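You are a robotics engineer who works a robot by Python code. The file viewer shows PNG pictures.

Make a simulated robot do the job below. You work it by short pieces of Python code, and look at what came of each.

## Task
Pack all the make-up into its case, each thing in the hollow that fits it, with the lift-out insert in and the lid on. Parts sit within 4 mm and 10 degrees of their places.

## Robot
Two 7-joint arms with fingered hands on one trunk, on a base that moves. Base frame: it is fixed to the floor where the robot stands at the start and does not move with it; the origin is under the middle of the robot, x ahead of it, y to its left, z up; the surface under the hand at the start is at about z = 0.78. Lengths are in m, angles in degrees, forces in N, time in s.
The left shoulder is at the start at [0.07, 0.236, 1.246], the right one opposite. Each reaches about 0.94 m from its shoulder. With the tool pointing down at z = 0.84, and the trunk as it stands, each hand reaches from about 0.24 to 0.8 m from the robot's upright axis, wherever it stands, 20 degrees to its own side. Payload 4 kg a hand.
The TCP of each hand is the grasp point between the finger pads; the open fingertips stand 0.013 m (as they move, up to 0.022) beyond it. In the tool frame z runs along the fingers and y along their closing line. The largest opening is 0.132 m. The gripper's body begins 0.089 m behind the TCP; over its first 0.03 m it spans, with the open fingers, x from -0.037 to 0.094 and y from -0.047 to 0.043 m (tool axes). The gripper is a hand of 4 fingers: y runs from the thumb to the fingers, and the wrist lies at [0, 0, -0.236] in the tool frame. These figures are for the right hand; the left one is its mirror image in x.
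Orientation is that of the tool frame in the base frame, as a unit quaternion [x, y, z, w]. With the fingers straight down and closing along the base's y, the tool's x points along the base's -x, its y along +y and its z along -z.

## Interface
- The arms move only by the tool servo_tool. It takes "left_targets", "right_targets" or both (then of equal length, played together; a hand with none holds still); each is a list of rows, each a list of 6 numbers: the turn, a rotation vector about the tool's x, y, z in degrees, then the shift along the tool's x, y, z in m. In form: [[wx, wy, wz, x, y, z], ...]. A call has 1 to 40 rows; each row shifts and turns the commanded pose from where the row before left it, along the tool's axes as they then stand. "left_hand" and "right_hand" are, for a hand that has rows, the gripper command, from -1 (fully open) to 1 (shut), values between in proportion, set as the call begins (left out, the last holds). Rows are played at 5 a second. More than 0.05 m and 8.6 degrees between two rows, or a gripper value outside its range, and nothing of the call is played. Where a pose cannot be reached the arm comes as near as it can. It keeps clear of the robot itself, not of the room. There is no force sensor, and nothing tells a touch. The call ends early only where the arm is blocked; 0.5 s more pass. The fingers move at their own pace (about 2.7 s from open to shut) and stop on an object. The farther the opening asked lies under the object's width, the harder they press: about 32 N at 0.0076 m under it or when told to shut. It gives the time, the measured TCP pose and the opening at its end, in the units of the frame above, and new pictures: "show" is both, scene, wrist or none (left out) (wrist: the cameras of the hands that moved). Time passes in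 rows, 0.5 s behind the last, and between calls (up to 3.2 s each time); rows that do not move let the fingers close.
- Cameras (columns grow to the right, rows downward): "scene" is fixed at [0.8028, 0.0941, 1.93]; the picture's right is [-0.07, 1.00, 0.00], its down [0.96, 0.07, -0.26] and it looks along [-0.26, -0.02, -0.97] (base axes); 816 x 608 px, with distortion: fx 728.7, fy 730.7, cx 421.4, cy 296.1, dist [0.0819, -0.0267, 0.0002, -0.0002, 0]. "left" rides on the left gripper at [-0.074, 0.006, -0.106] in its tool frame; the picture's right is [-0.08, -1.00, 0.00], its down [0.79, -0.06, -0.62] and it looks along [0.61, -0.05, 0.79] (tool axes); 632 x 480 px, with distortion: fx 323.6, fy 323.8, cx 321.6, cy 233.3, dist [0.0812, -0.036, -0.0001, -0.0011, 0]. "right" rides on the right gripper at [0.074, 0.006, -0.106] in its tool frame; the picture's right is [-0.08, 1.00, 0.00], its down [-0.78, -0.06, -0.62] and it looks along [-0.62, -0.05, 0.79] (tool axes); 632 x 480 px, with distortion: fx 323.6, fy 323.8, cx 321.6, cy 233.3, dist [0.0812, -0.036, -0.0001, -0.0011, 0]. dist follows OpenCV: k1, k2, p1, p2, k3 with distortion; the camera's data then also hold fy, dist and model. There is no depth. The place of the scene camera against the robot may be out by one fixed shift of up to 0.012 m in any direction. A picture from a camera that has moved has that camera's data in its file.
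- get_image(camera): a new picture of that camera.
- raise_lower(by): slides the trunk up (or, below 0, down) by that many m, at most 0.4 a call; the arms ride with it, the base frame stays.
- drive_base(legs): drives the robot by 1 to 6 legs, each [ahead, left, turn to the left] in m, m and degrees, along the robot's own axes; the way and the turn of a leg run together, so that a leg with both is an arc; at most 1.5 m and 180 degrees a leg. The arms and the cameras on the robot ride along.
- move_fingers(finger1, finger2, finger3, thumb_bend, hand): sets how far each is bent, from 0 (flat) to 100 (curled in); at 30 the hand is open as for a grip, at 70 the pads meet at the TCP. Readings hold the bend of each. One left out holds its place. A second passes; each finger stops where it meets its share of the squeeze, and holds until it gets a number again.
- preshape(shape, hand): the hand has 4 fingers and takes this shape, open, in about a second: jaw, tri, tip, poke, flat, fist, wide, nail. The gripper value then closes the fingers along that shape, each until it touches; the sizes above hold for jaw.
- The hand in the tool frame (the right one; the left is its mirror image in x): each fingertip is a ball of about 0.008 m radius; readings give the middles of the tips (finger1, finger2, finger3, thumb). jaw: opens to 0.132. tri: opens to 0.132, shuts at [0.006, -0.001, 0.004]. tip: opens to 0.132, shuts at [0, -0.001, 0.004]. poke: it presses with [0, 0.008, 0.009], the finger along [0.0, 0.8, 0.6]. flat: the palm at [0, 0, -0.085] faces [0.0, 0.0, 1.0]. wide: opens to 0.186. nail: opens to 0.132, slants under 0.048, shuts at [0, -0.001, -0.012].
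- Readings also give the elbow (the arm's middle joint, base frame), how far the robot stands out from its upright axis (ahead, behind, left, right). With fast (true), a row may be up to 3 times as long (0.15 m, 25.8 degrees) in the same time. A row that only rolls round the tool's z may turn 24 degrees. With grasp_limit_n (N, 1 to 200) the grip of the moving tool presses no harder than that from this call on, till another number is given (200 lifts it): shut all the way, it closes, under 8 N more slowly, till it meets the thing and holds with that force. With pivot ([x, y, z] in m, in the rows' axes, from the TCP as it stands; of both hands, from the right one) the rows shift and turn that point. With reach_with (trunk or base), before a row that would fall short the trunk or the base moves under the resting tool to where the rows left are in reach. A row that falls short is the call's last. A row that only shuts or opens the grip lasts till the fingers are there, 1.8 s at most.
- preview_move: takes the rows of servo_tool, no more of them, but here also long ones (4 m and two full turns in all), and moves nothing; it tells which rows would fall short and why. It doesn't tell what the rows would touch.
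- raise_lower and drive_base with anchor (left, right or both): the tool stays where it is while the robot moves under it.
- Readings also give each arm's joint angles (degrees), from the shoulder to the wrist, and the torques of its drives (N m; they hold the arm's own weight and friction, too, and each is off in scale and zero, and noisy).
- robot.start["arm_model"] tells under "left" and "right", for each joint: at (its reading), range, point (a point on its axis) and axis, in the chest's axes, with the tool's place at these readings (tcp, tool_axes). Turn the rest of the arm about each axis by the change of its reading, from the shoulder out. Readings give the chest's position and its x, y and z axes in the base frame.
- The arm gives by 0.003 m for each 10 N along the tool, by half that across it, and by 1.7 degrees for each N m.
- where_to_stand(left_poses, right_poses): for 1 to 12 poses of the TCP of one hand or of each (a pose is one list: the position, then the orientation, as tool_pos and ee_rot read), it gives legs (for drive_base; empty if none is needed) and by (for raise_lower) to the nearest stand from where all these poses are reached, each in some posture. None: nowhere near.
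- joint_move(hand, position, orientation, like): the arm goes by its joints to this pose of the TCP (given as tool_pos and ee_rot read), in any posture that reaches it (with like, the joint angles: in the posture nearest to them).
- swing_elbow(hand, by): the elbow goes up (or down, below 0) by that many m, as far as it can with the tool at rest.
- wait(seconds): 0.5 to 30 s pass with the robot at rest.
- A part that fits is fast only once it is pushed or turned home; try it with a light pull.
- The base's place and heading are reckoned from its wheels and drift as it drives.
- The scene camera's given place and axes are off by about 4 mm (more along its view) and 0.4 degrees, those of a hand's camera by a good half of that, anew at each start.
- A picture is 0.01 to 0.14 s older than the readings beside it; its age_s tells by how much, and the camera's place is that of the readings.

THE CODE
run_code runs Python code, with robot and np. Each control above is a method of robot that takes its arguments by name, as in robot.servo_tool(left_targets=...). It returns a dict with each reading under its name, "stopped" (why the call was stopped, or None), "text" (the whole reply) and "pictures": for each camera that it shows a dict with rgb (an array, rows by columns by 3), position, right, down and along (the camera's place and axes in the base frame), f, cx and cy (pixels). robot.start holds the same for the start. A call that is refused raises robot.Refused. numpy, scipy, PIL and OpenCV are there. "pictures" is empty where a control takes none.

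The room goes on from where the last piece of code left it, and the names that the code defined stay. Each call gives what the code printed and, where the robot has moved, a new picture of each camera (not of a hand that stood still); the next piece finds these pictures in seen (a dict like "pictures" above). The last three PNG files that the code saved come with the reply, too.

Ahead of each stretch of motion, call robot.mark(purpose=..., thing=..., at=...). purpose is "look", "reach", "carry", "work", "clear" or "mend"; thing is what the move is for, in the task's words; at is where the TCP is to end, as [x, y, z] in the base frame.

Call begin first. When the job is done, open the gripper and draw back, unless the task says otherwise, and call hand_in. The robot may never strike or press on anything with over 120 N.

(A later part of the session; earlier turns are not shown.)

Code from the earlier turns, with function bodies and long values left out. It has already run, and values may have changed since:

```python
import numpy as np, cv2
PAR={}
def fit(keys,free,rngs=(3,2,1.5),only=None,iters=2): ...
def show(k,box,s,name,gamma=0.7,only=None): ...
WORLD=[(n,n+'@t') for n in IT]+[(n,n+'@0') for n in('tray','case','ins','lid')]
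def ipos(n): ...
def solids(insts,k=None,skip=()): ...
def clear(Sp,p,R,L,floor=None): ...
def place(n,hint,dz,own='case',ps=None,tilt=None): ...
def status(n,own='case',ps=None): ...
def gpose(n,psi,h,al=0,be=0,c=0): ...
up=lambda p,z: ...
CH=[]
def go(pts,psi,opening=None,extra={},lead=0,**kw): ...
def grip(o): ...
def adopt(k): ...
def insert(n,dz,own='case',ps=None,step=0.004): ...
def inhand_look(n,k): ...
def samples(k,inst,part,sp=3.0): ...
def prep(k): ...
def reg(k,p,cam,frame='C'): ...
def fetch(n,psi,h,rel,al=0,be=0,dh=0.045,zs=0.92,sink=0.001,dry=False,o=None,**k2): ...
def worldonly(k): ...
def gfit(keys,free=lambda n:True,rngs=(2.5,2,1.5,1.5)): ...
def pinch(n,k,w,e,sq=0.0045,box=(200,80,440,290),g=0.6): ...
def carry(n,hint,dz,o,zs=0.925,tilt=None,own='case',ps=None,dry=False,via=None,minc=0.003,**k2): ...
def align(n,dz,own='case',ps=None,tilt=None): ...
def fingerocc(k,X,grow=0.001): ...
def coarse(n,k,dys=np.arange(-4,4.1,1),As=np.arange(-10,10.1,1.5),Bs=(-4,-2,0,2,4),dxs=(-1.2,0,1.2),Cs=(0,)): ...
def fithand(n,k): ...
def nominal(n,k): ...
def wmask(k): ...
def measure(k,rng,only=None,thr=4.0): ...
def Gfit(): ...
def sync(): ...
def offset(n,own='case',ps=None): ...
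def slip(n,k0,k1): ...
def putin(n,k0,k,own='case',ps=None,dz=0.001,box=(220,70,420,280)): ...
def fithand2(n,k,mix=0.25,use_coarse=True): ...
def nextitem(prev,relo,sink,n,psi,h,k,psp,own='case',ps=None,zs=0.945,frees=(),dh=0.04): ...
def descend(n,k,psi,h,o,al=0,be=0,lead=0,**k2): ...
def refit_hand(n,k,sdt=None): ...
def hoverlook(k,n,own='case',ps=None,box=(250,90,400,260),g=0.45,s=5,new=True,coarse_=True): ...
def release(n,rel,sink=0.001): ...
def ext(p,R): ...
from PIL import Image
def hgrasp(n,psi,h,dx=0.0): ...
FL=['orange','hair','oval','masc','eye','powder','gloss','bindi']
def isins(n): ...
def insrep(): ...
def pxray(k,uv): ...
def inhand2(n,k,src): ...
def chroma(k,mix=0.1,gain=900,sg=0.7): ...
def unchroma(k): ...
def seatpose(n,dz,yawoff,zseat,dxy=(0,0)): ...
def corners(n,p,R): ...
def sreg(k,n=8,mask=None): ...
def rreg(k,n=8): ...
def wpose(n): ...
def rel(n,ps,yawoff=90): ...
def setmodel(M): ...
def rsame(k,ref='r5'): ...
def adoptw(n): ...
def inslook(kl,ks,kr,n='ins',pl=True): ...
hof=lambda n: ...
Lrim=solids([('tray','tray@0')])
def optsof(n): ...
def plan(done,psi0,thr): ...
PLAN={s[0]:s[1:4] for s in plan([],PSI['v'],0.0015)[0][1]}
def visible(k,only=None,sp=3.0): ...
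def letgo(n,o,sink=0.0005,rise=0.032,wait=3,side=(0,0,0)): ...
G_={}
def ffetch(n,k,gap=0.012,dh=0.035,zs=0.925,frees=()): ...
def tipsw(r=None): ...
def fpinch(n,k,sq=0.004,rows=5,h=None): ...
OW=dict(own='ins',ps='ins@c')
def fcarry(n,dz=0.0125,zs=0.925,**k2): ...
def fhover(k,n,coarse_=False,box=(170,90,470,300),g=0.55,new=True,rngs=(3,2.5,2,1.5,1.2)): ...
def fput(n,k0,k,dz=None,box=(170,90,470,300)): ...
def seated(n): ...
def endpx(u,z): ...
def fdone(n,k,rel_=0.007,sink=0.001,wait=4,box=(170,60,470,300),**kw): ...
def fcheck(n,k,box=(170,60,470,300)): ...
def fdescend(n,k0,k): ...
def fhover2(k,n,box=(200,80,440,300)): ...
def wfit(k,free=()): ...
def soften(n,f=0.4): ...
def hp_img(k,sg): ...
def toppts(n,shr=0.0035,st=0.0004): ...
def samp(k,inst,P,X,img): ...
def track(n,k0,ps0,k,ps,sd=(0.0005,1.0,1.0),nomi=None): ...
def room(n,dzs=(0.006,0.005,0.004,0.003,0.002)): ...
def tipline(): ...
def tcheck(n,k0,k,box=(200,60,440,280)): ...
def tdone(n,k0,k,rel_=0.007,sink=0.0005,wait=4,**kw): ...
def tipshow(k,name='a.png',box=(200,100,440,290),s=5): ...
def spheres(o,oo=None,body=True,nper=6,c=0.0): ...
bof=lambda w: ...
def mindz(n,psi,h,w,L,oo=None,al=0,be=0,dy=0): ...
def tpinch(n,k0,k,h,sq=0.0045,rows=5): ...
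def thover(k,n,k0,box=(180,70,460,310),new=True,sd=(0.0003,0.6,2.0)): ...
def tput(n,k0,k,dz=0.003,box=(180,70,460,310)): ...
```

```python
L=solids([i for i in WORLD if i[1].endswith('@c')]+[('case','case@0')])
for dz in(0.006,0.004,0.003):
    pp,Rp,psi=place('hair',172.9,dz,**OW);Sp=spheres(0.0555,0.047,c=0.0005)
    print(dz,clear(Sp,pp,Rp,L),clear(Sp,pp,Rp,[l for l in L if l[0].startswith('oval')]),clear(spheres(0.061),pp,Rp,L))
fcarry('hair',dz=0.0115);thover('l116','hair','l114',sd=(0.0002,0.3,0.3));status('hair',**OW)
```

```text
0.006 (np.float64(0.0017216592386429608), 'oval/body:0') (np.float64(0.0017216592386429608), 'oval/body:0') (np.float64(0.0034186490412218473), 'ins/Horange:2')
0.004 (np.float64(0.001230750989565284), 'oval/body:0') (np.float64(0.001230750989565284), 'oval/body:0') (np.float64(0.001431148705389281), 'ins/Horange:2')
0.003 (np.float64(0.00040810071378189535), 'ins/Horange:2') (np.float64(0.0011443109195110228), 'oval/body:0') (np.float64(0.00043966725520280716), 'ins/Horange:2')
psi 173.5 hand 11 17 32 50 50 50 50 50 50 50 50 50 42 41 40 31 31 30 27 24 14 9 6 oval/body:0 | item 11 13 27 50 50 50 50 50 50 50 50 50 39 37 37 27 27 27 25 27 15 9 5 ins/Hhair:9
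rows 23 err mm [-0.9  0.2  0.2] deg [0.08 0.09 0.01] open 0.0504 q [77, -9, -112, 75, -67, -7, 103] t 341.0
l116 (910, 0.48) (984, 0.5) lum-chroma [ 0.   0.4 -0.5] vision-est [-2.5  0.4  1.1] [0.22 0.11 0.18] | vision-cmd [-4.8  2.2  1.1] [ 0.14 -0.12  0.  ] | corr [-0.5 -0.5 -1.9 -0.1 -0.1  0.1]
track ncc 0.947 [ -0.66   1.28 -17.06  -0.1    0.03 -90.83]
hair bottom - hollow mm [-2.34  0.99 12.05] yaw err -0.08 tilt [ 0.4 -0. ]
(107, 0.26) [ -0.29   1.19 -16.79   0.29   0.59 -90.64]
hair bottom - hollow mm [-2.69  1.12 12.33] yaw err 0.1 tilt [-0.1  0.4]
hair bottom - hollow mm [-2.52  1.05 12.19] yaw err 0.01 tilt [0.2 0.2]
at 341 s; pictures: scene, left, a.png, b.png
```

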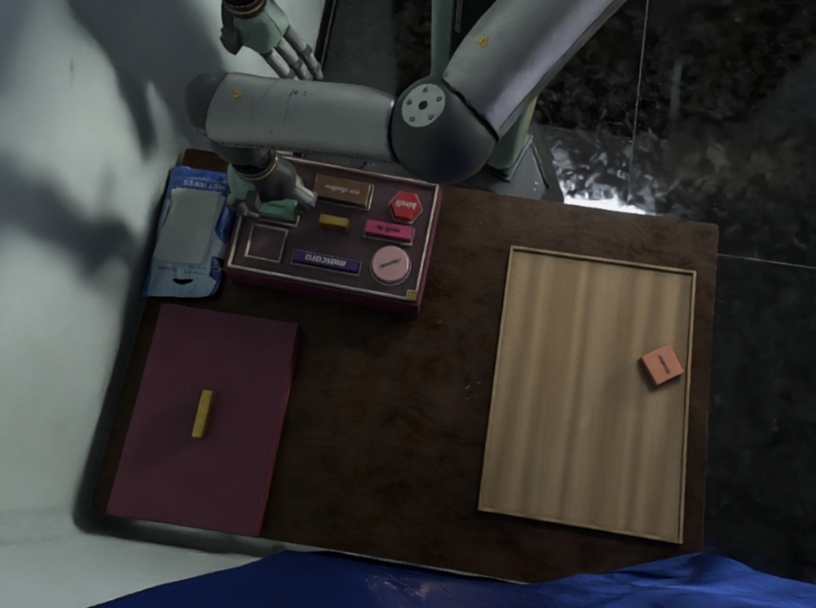

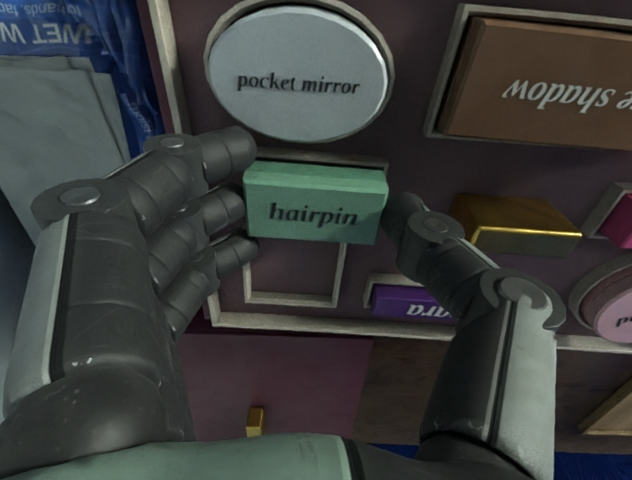

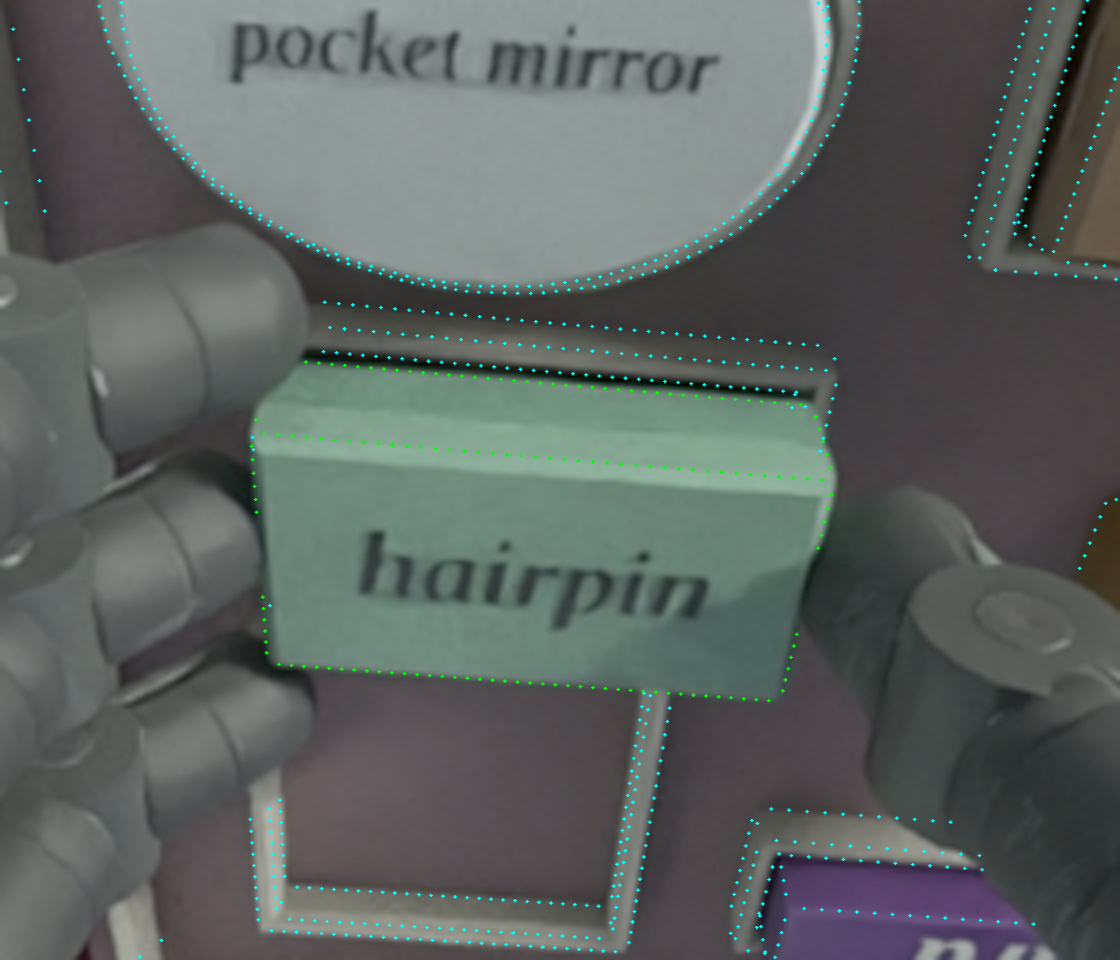

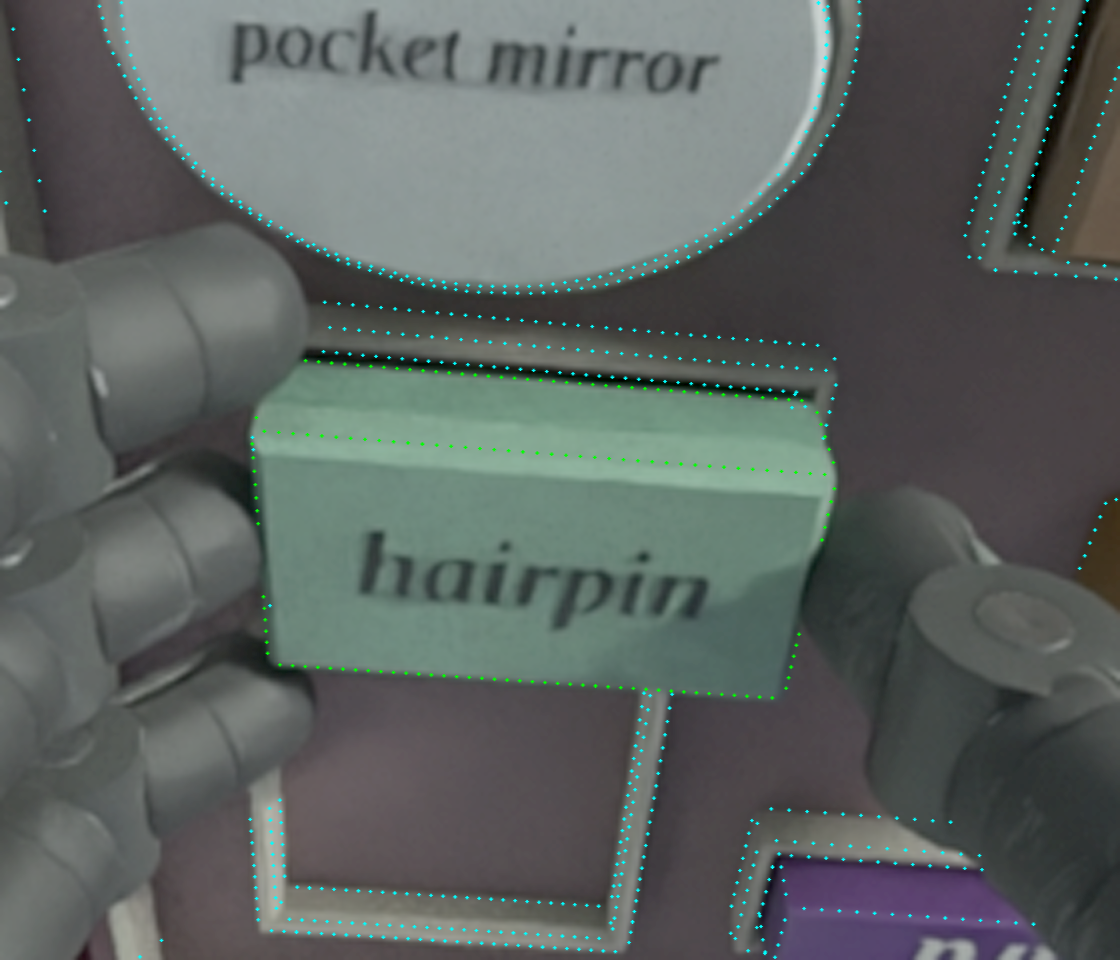

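```python
soften('hair',0.2);align('hair',0.0085,**OW);thover('l117','hair','l114',sd=(0.0002,0.3,0.3));status('hair',**OW)
o=offset('hair',**OW)
if np.hypot(*o[:2])<0.001:soften('hair',0.3);Image.open('a.png').save('b.png');tput('hair','l114','l118',dz=0.003)
```

```text
rows 3 err mm [ 1.4 -1.  -1.7] deg [-0.22  0.17 -0.16] open 0.0504 q [77, -9, -113, 73, -66, -7, 102] t 342.0
l117 (834, 0.47) (894, 0.54) lum-chroma [-0.   0.3 -0.4] vision-est [ 0.1 -0.4 -0.4] [-0.22  0.12 -0.03] | vision-cmd [-4.2  1.5  0.7] [-0.08 -0.   -0.02] | corr [ 0.4 -0.7 -0.3 -0.1 -0.1  0.1]
track ncc 0.948 [ -0.65   1.29 -17.04  -0.05   0.05 -90.88]
hair bottom - hollow mm [ 0.24 -0.56  8.01] yaw err -0.18 tilt [0.4 0. ]
(107, 0.25) [ -0.35   1.21 -16.78   0.28   0.93 -90.73]
hair bottom - hollow mm [-0.04 -0.45  8.27] yaw err -0.02 tilt [-0.5  0.5]
hair bottom - hollow mm [ 0.1  -0.51  8.14] yaw err -0.1 tilt [-0.1  0.3]
rows 4 err mm [ 0.8 -0.7 -1.4] deg [-0.12  0.06 -0.24] open 0.0504 q [76, -9, -113, 73, -66, -7, 102] t 343.0
l118 (870, 0.52) (928, 0.47) lum-chroma [-0.   0.3 -0.3] vision-est [-0.2 -0.3  0.7] [-0.05 -0.01 -0.1 ] | vision-cmd [-4.4  1.3  1.4] [-0.13 -0.02 -0.13] | corr [ 1.3 -0.6 -0.  -0.  -0.1  0.1]
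track ncc 0.948 [ -0.83   1.36 -17.19   0.22   0.36 -91.12]
moved in hand [-0.3  0.1 -0.3  0.1 -0.1 -0.3]
hair bottom - hollow mm [ 0.14 -0.49  3.39] yaw err -0.42 tilt [0.1 0.4]
at 343 s; pictures: scene, left, b.png, a.png
```

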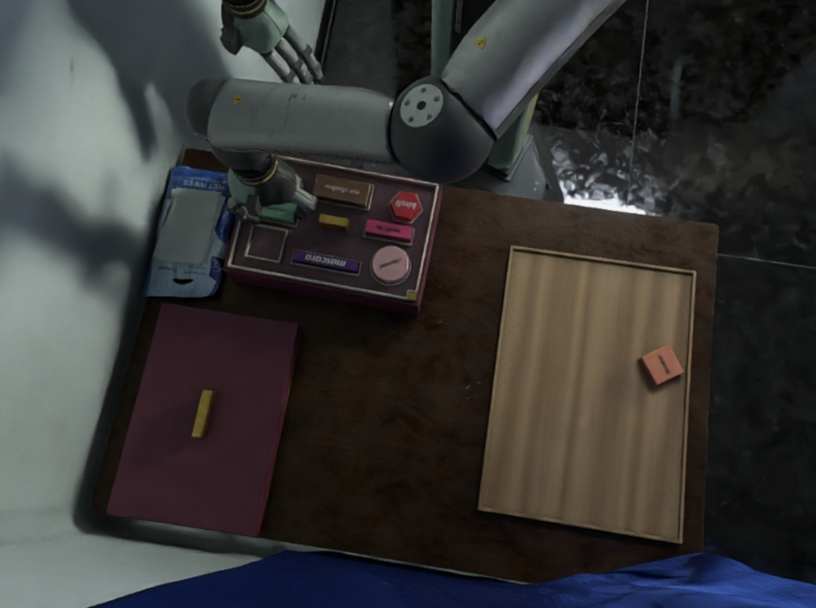

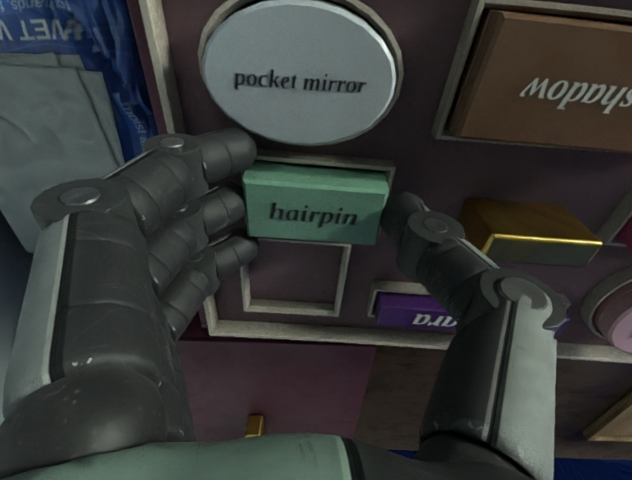

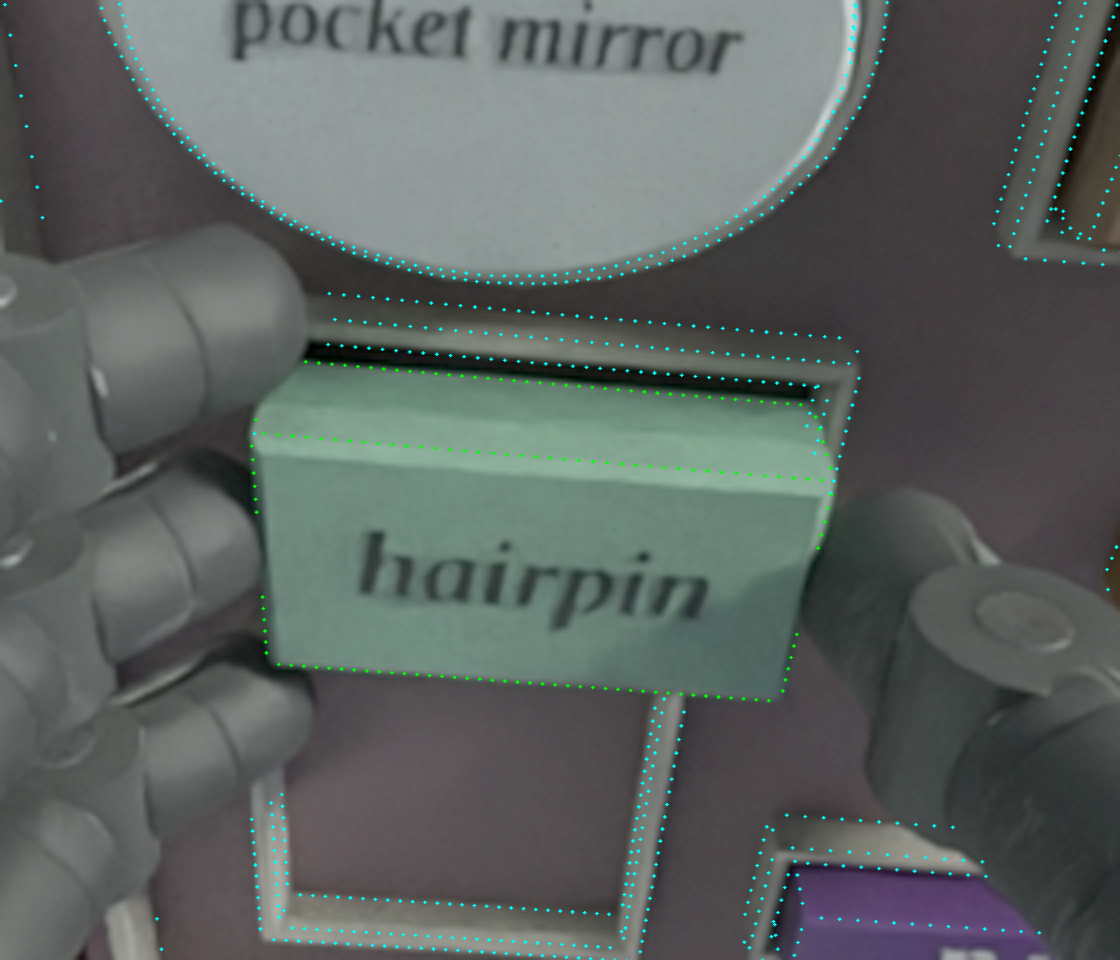

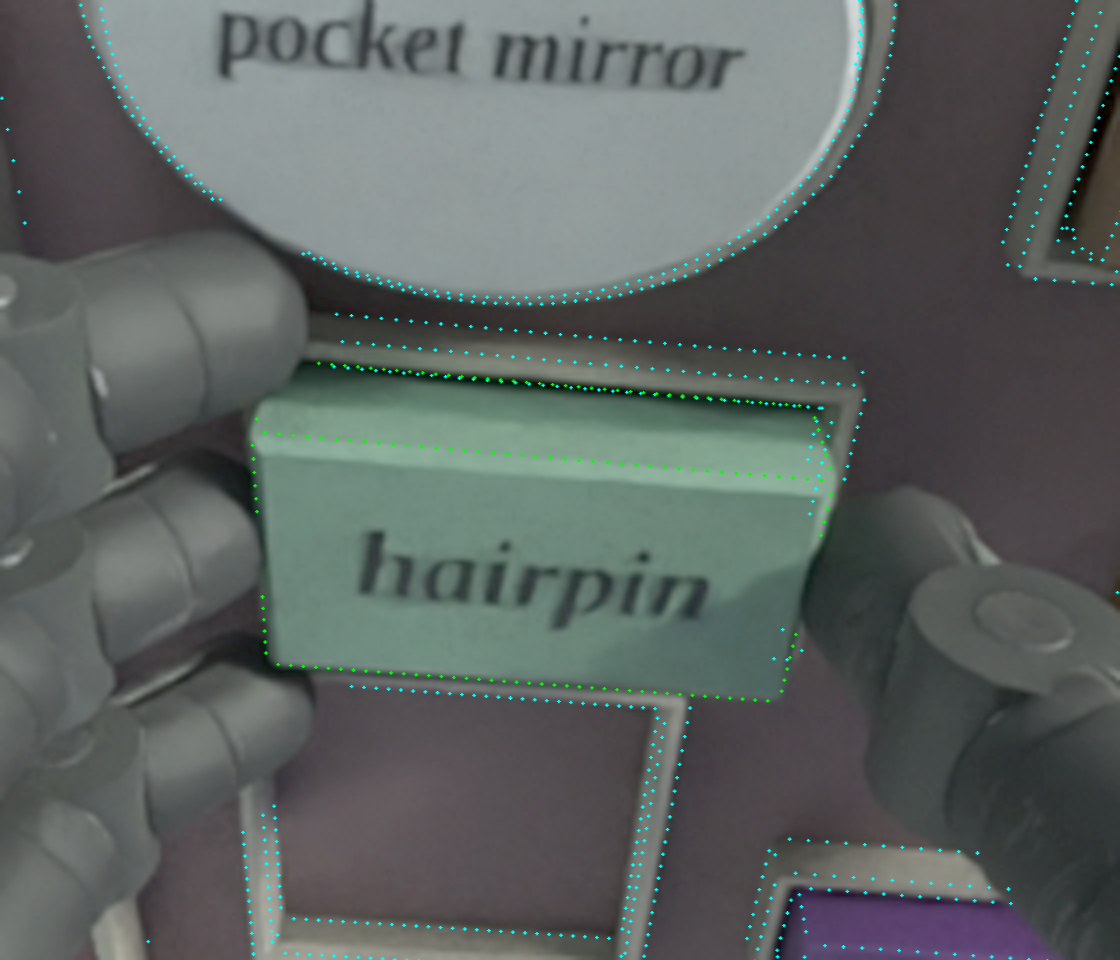

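```python
tdone('hair','l114','l119',rel_=0.006,sink=0.0003)
```

```text
rows 8 err mm [ 0.5  1.1 -2.7] deg [-0.06  0.18 -0.13] open 0.0624 q [79, -8, -110, 77, -69, -6, 104] t 345.8
[0.0388, 0.0398, 0.0388, -0.0401]
l119 (1020, 0.5) (990, 0.43) lum-chroma [ 0.2  0.5 -0.6] vision-est [-0.7  0.4 -1.1] [ 0.05  0.04 -0.01] | vision-cmd [-5.1  1.8  0.3] [-0.08  0.02 -0.14] | corr [ 1.  -0.6 -0.5 -0.  -0.1  0.1]
track ncc 0.961 [ 398.3  -168.16  854.08    0.16    1.07   83.3 ]
hair rel. hollow mm [-0.2  0.1  1.2] tilt [0.2 1.1] yaw 0.4
track ncc 0.955 [ 399.23 -168.27  852.86    0.     -0.     83.18]
as seated [ 0.8 -0.   0. ]
at 346 s; pictures: scene, left, b.png
```

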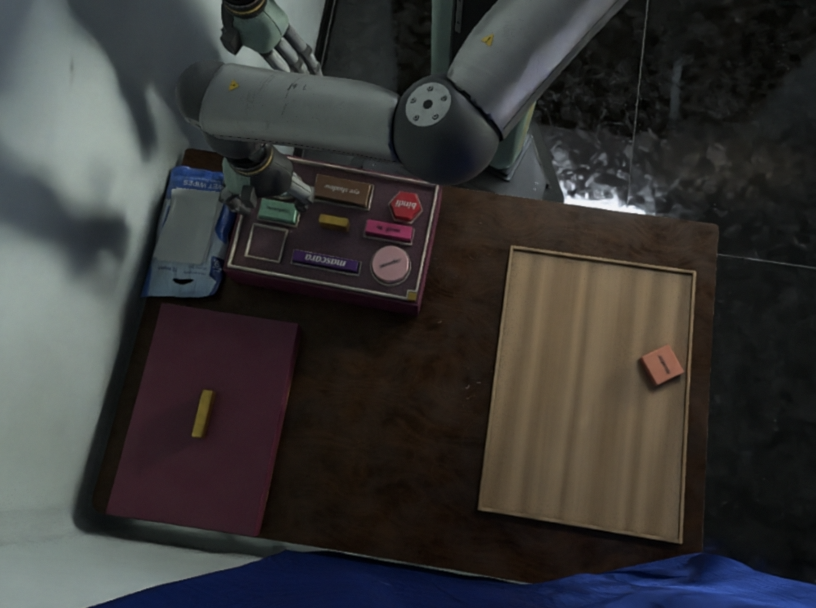

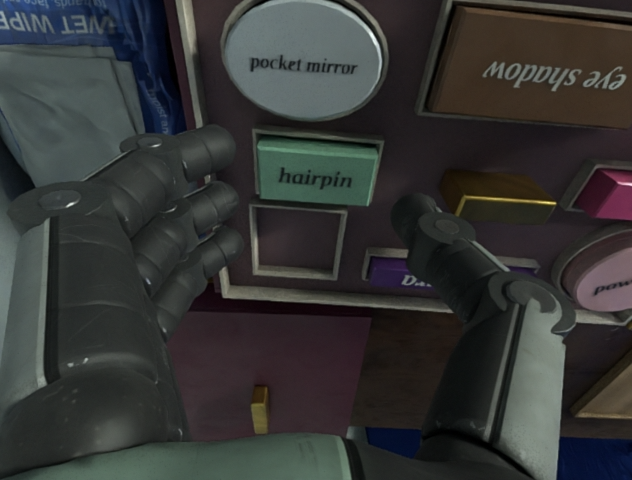

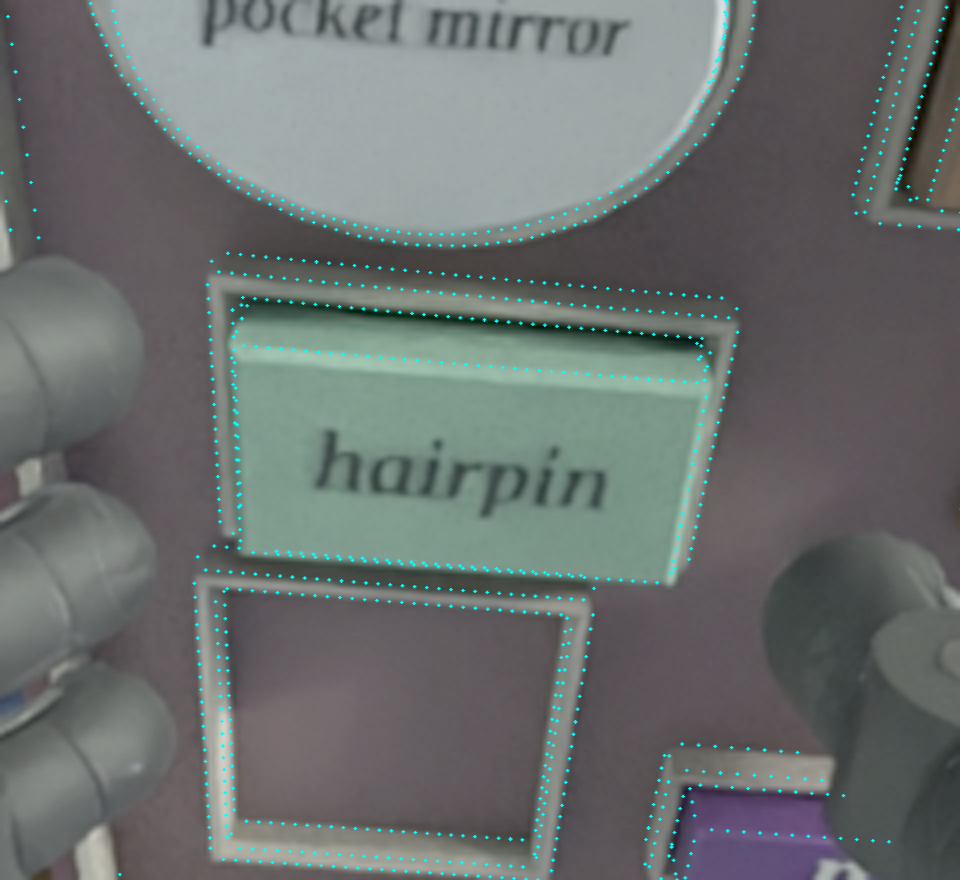

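```python
for psi in(119.0,209.0):
    pg,Rg=gpose('orange',psi,0.0105);print(psi,clear(spheres(0.06),pg,Rg,Lrim))
PLAN['orange']=(PAR['orange@t.c']+90,172.9,48.0);ffetch('orange','l120')
sreg('s11');old={m:PAR[m] for m in PAR if m.startswith('ins@c') or m.startswith('case@0')}
rreg('r12');rsame('r12')
print(fit(['s11'],lambda m:m in('case@0.x','case@0.y','case@0.c','ins@c.x','ins@c.y','ins@c.c'),rngs=(2.5,2,1.5,1.2),only=['ins@c','case@0'])[1:],{m:round(float(PAR[m]-v)*(1 if m[-1] in 'abc' else 1e3),2) for m,v in old.items() if PAR[m]!=v});show('s11',(210,130,450,320),5,'b.png',0.5)
```

```text
119.0 (np.float64(0.011596001462367125), 'tray/rim:3')
209.0 (np.float64(0.0023379040295225806), 'tray/rim:3')
26 27 26 28 27 25 31 32 31 39 50 50 50 50 50 50 50 50 50 36 29 25 ins/handle:0 | 22.4 orange/body:3
rows 22 err mm [ 0.2 -0.5 -1. ] deg [-0.04  0.16 -0.08] open 0.0592 q [75, 79, -121, 95, -45, -6, -22] t 351.1
l120 (241, 0.32) vision-est [-0.1 -0.8 -0.3] [ 0.06  0.06 -0.02] | vision-cmd [-0.5  0.2 -0.5] [-0.03 -0.15 -0.21] | corr [ 0.7 -1.5 -0.5 -0.   0.  -0. ]
[0.5884 0.4433 0.7885] 28.6 was [0.5897 0.4413 0.7885] 29.0
(1292, 0.37) {'case@0.x': -0.72, 'case@0.y': 0.19, 'case@0.c': -0.02, 'ins@c.x': 1.24, 'ins@c.y': 1.05, 'ins@c.c': -0.08}
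at 351 s; pictures: scene, left, a.png, b.png
```

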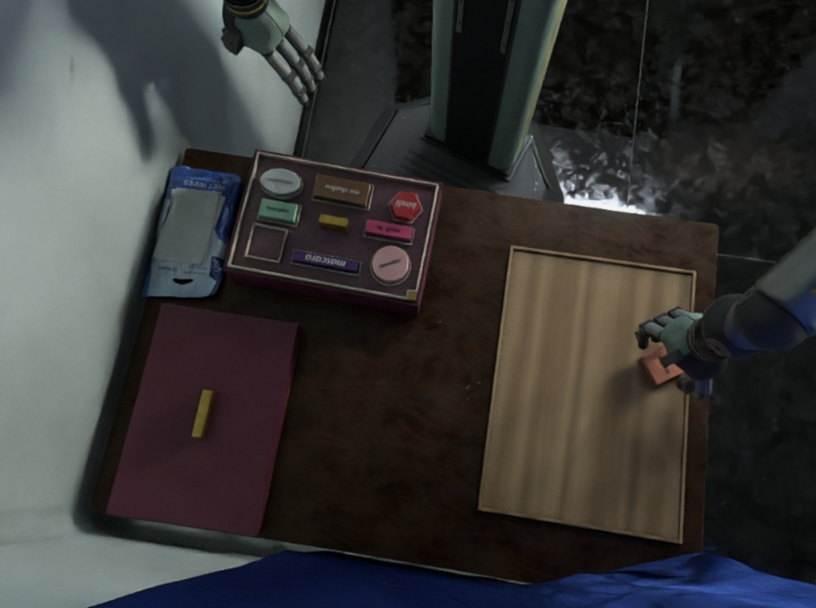

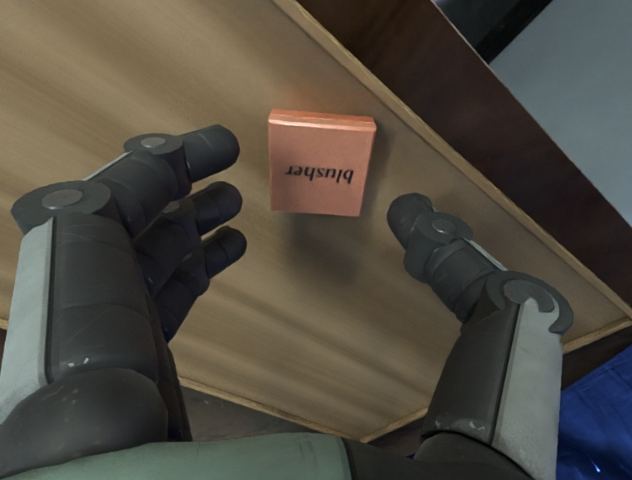

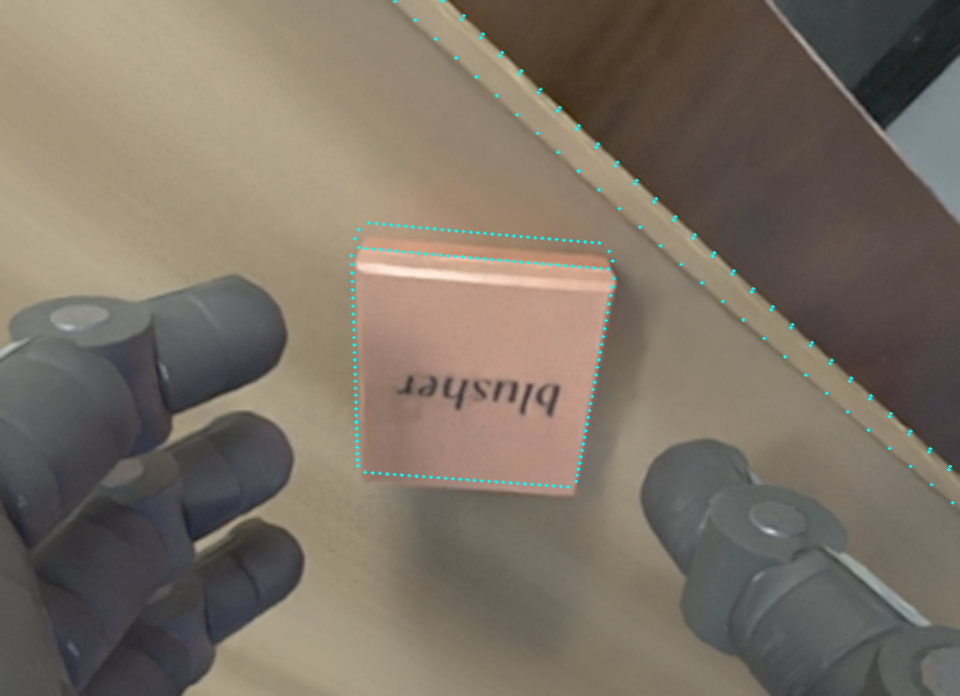

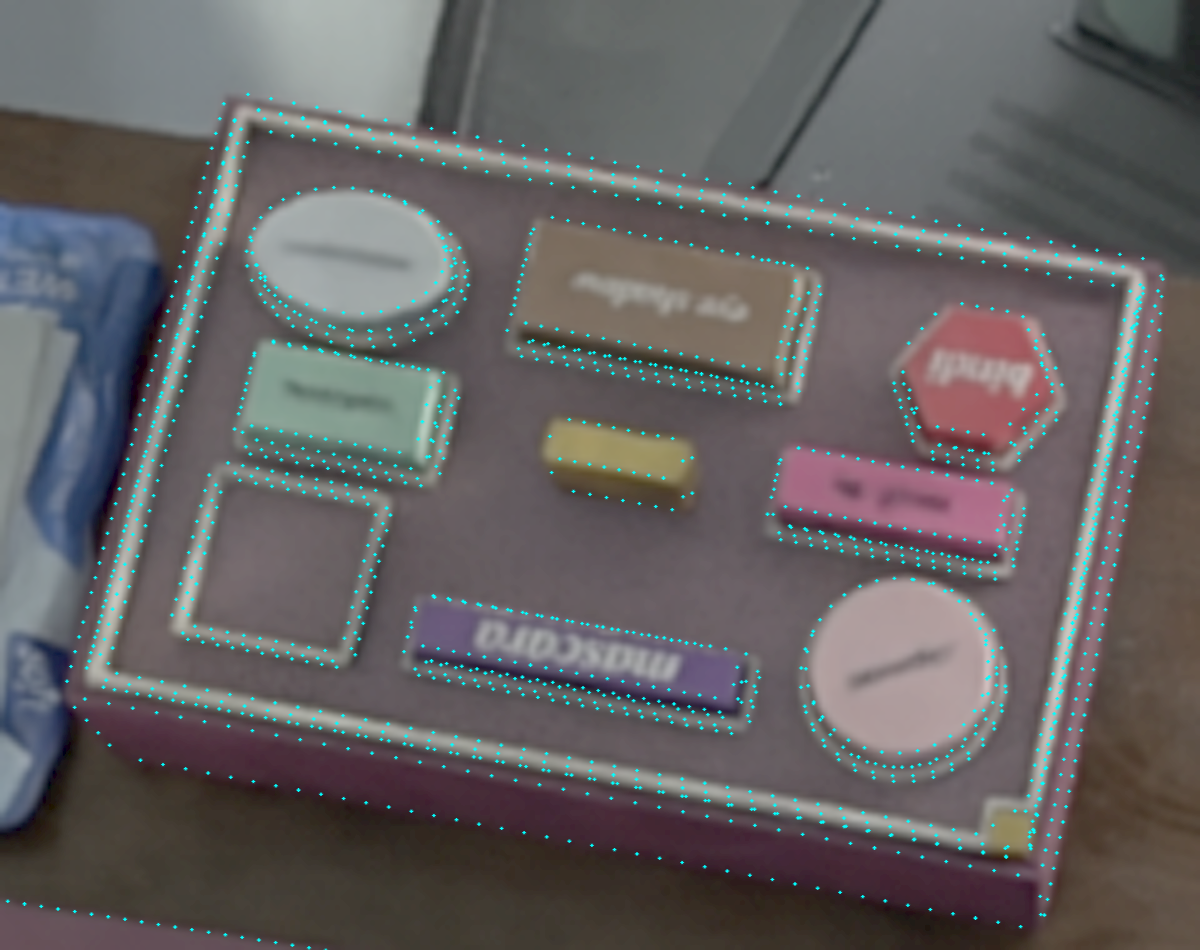

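```python
for m in('case@0.x','case@0.y','case@0.c'):PAR[m]=old[m]
dxy=[PAR['ins@c.x']-old['ins@c.x'],PAR['ins@c.y']-old['ins@c.y']]
for f in FL:PAR[f+'@c.x']+=dxy[0];PAR[f+'@c.y']+=dxy[1]
for k in('l111','l112','l116','l117','l118','l119'):
    if k in CH:CH.remove(k)
PAR['orange@t.x'],PAR['orange@t.y'],PAR['orange@t.c']=0.5897,0.4413,29.0
chroma('l120',0.4,400);print(fit(['l120'],lambda m:m.startswith('orange@t.'),rngs=(2,1.5,1.2),only=['orange@t'])[1:],ipos('orange'),PAR['orange@t.c']);unchroma('l120');show('l120',(220,70,420,250),4,'c.png',0.6)
G_['orange']['psi']=PAR['orange@t.c']+90;G_['orange']['h']=0.0108
fdescend('orange','l120','l121')
```

```text
(155, 0.22) [0.59020288 0.44138397 0.78846527] 29.14938867852218
rows 6 err mm [-1.9  0.9 -0.3] deg [ 0.06  0.1  -0.23] open 0.0592 q [70, 74, -122, 89, -39, -5, -22] t 352.6
l121 (284, 0.21) vision-est [-1.6  0.9 -0.2] [ 0.01  0.13 -0.19] | vision-cmd [-1.9  1.1 -0.8] [-0.02 -0.02 -0.4 ] | corr [-0.1 -0.2  0.7  0.   0.  -0. ]
22 pics {'orange:a1': (24.0, 23.9), 'orange:hb': (14.7, 14.8)}
tips rel. item (hand x,y) / height [[23.6, 36.9, 10.4], [1.0, 36.7, 8.9], [-22.6, 37.3, 10.7], [0.8, -40.3, 11.3]]
at 353 s; pictures: scene, left, c.png, b.png
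```

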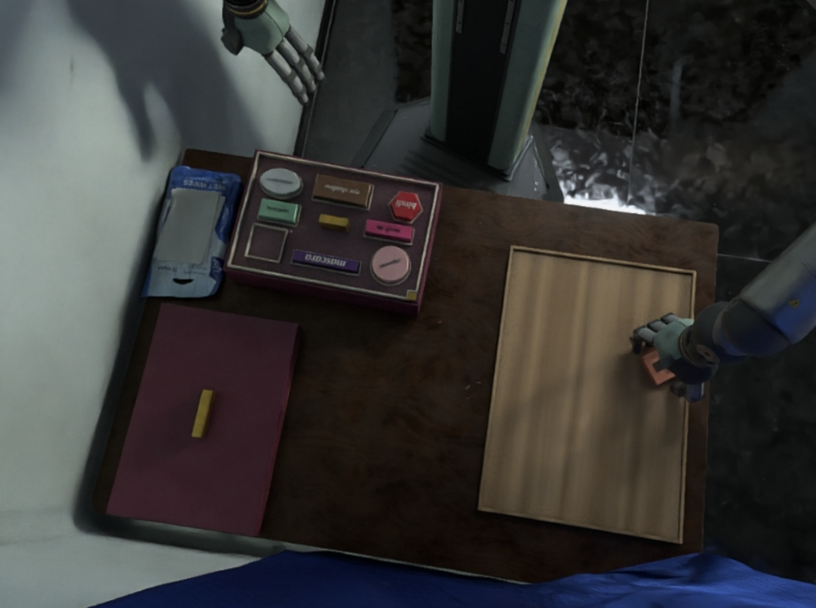

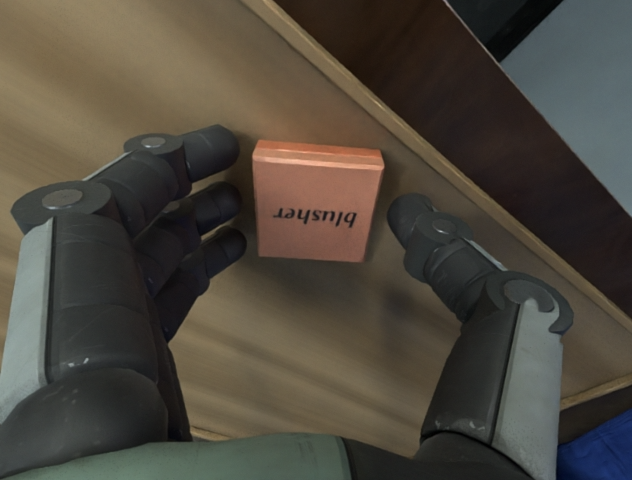

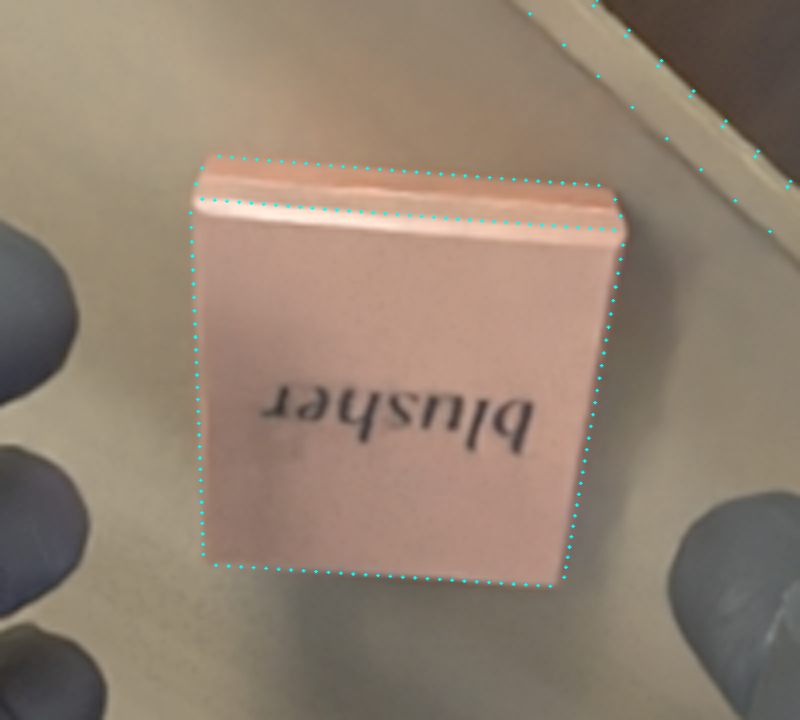

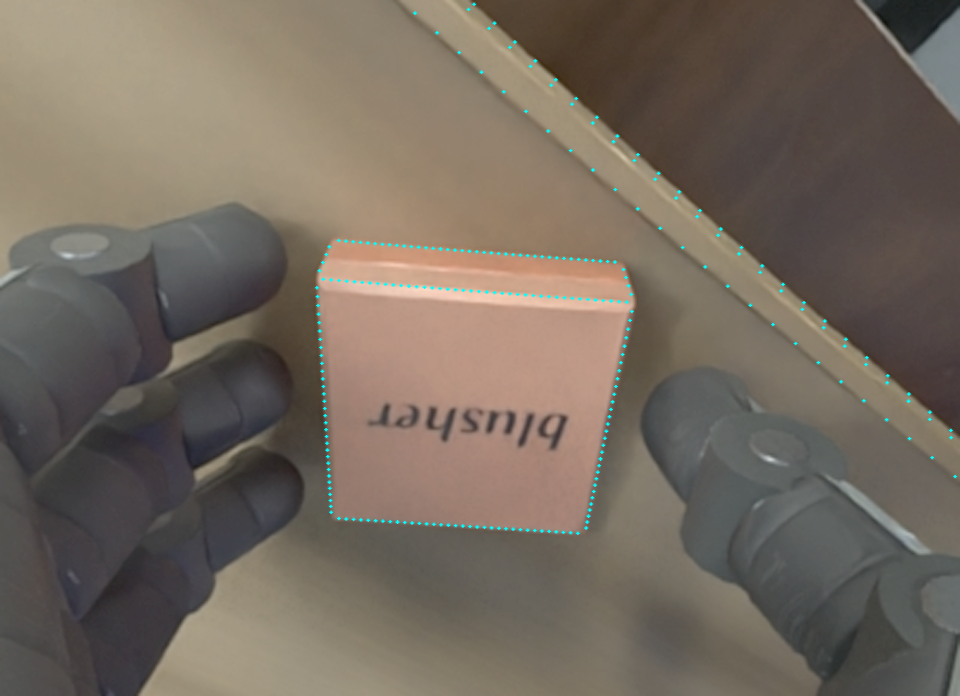

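```python
tpinch('orange','l121','l122',0.0108,sq=0.004)
```

```text
shift [ 0.1 -0.5 -0.3]
rows 5 err mm [ 1.2 -0.4 -1.3] deg [-0.05  0.03 -0.04] open 0.0443 q [70, 74, -122, 90, -39, -5, -22] t 354.9
[0.0306, 0.03, 0.0306, -0.0316]
l122 (122, 0.19) vision-est [ 1.4 -0.3  0.7] [ 0.05 -0.05  0.02] | vision-cmd [-0.6  0.8 -0.1] [ 0.03 -0.08 -0.38] | corr [ 0.3 -0.6 -0.1 -0.   0.  -0. ]
[  0.54   1.97 -15.99  -0.04   0.09 -90.13]
track ncc 0.987 [ -0.8    0.22 -15.63  -0.15   0.19 -90.06]
tip heights [10.8 11.3 11.  11.2]
at 355 s; pictures: scene, left, a.png
```

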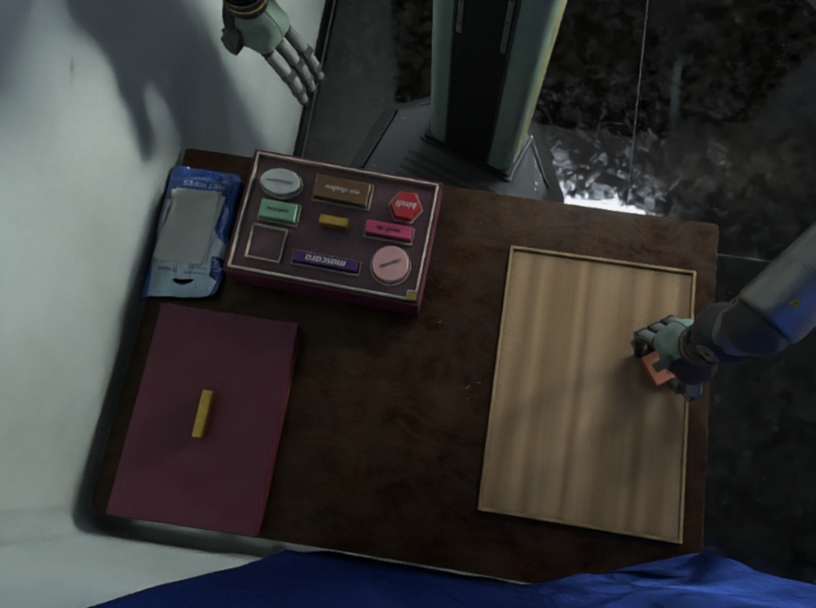

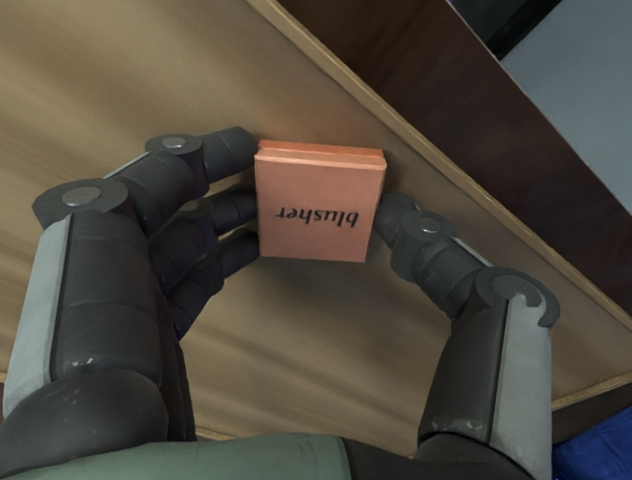

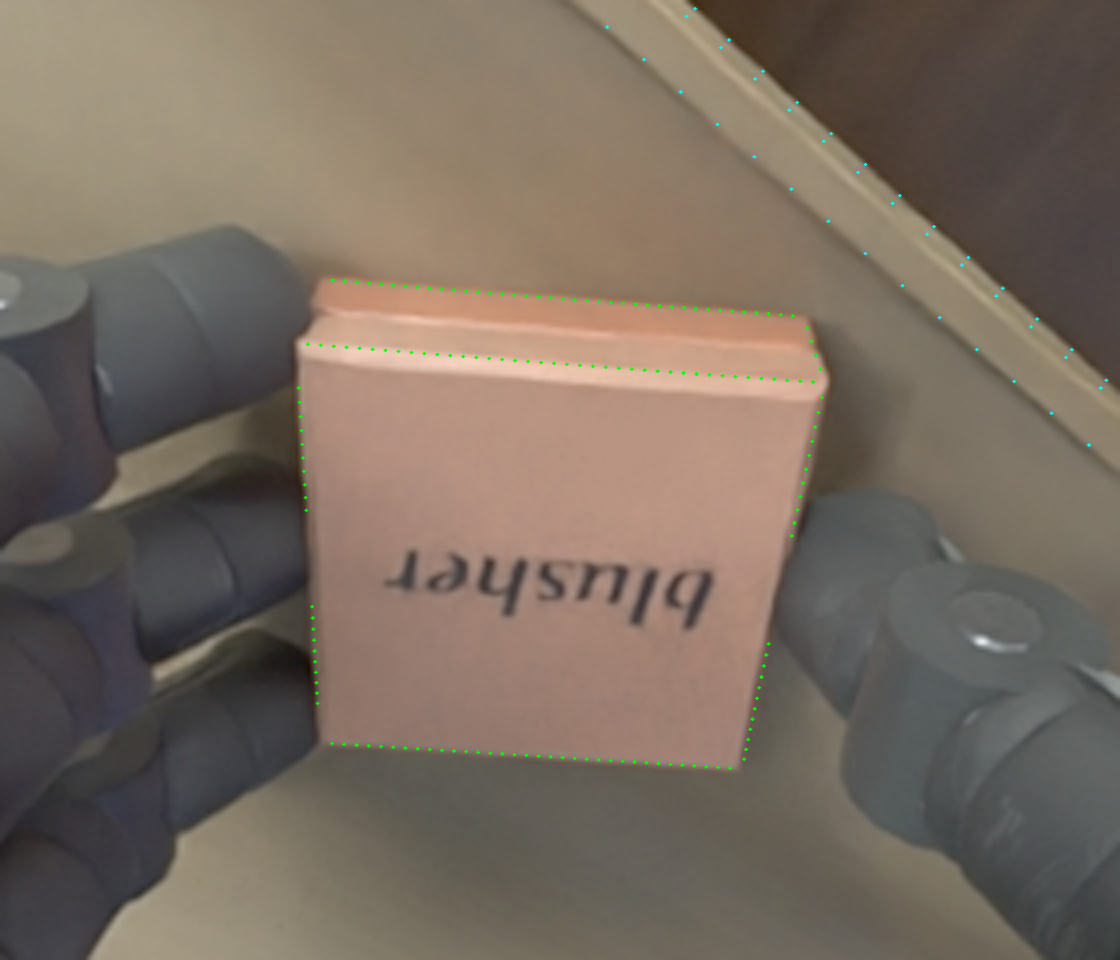

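```python
fcarry('orange',dz=0.011);thover('l123','orange','l121',sd=(0.0002,0.3,0.3));status('orange',**OW)
```

```text
psi 172.9 hand 16 21 37 50 50 50 50 50 50 50 50 50 48 44 43 43 40 38 44 40 27 14 10 8 ins/Horange:2 | item 8 12 30 50 50 50 50 50 50 50 50 50 48 42 41 41 40 38 37 36 25 14 8 5 ins/Horange:9
rows 24 err mm [ 0.   0.1 -1.2] deg [ 0.03  0.15 -0.32] open 0.0445 q [76, -10, -111, 63, -67, -4, 92] t 360.7
l123 (456, 0.47) (393, 0.32) lum-chroma [-0.1  0.1 -1. ] vision-est [-0.8  1.1  1.3] [ 0.14 -0.   -0.3 ] | vision-cmd [-3.3  2.7  1.4] [ 0.06 -0.22 -0.49] | corr [ 0.6  0.3 -1.9 -0.  -0.  -0. ]
track ncc 0.939 [ -1.09   0.25 -15.73  -0.23   0.08 -90.3 ]
orange bottom - hollow mm [-0.54  1.07 12.21] yaw err -0.54 tilt [ 0.1 -0.2]
(116, 0.27) [ -1.09  -0.05 -15.42  -0.09   1.71 -90.26]
orange bottom - hollow mm [-0.5   1.38 12.52] yaw err -0.5 tilt [-1.5  0.1]
orange bottom - hollow mm [-0.52  1.22 12.37] yaw err -0.52 tilt [-0.7 -0.1]
at 361 s; pictures: scene, left, a.png, b.png
```

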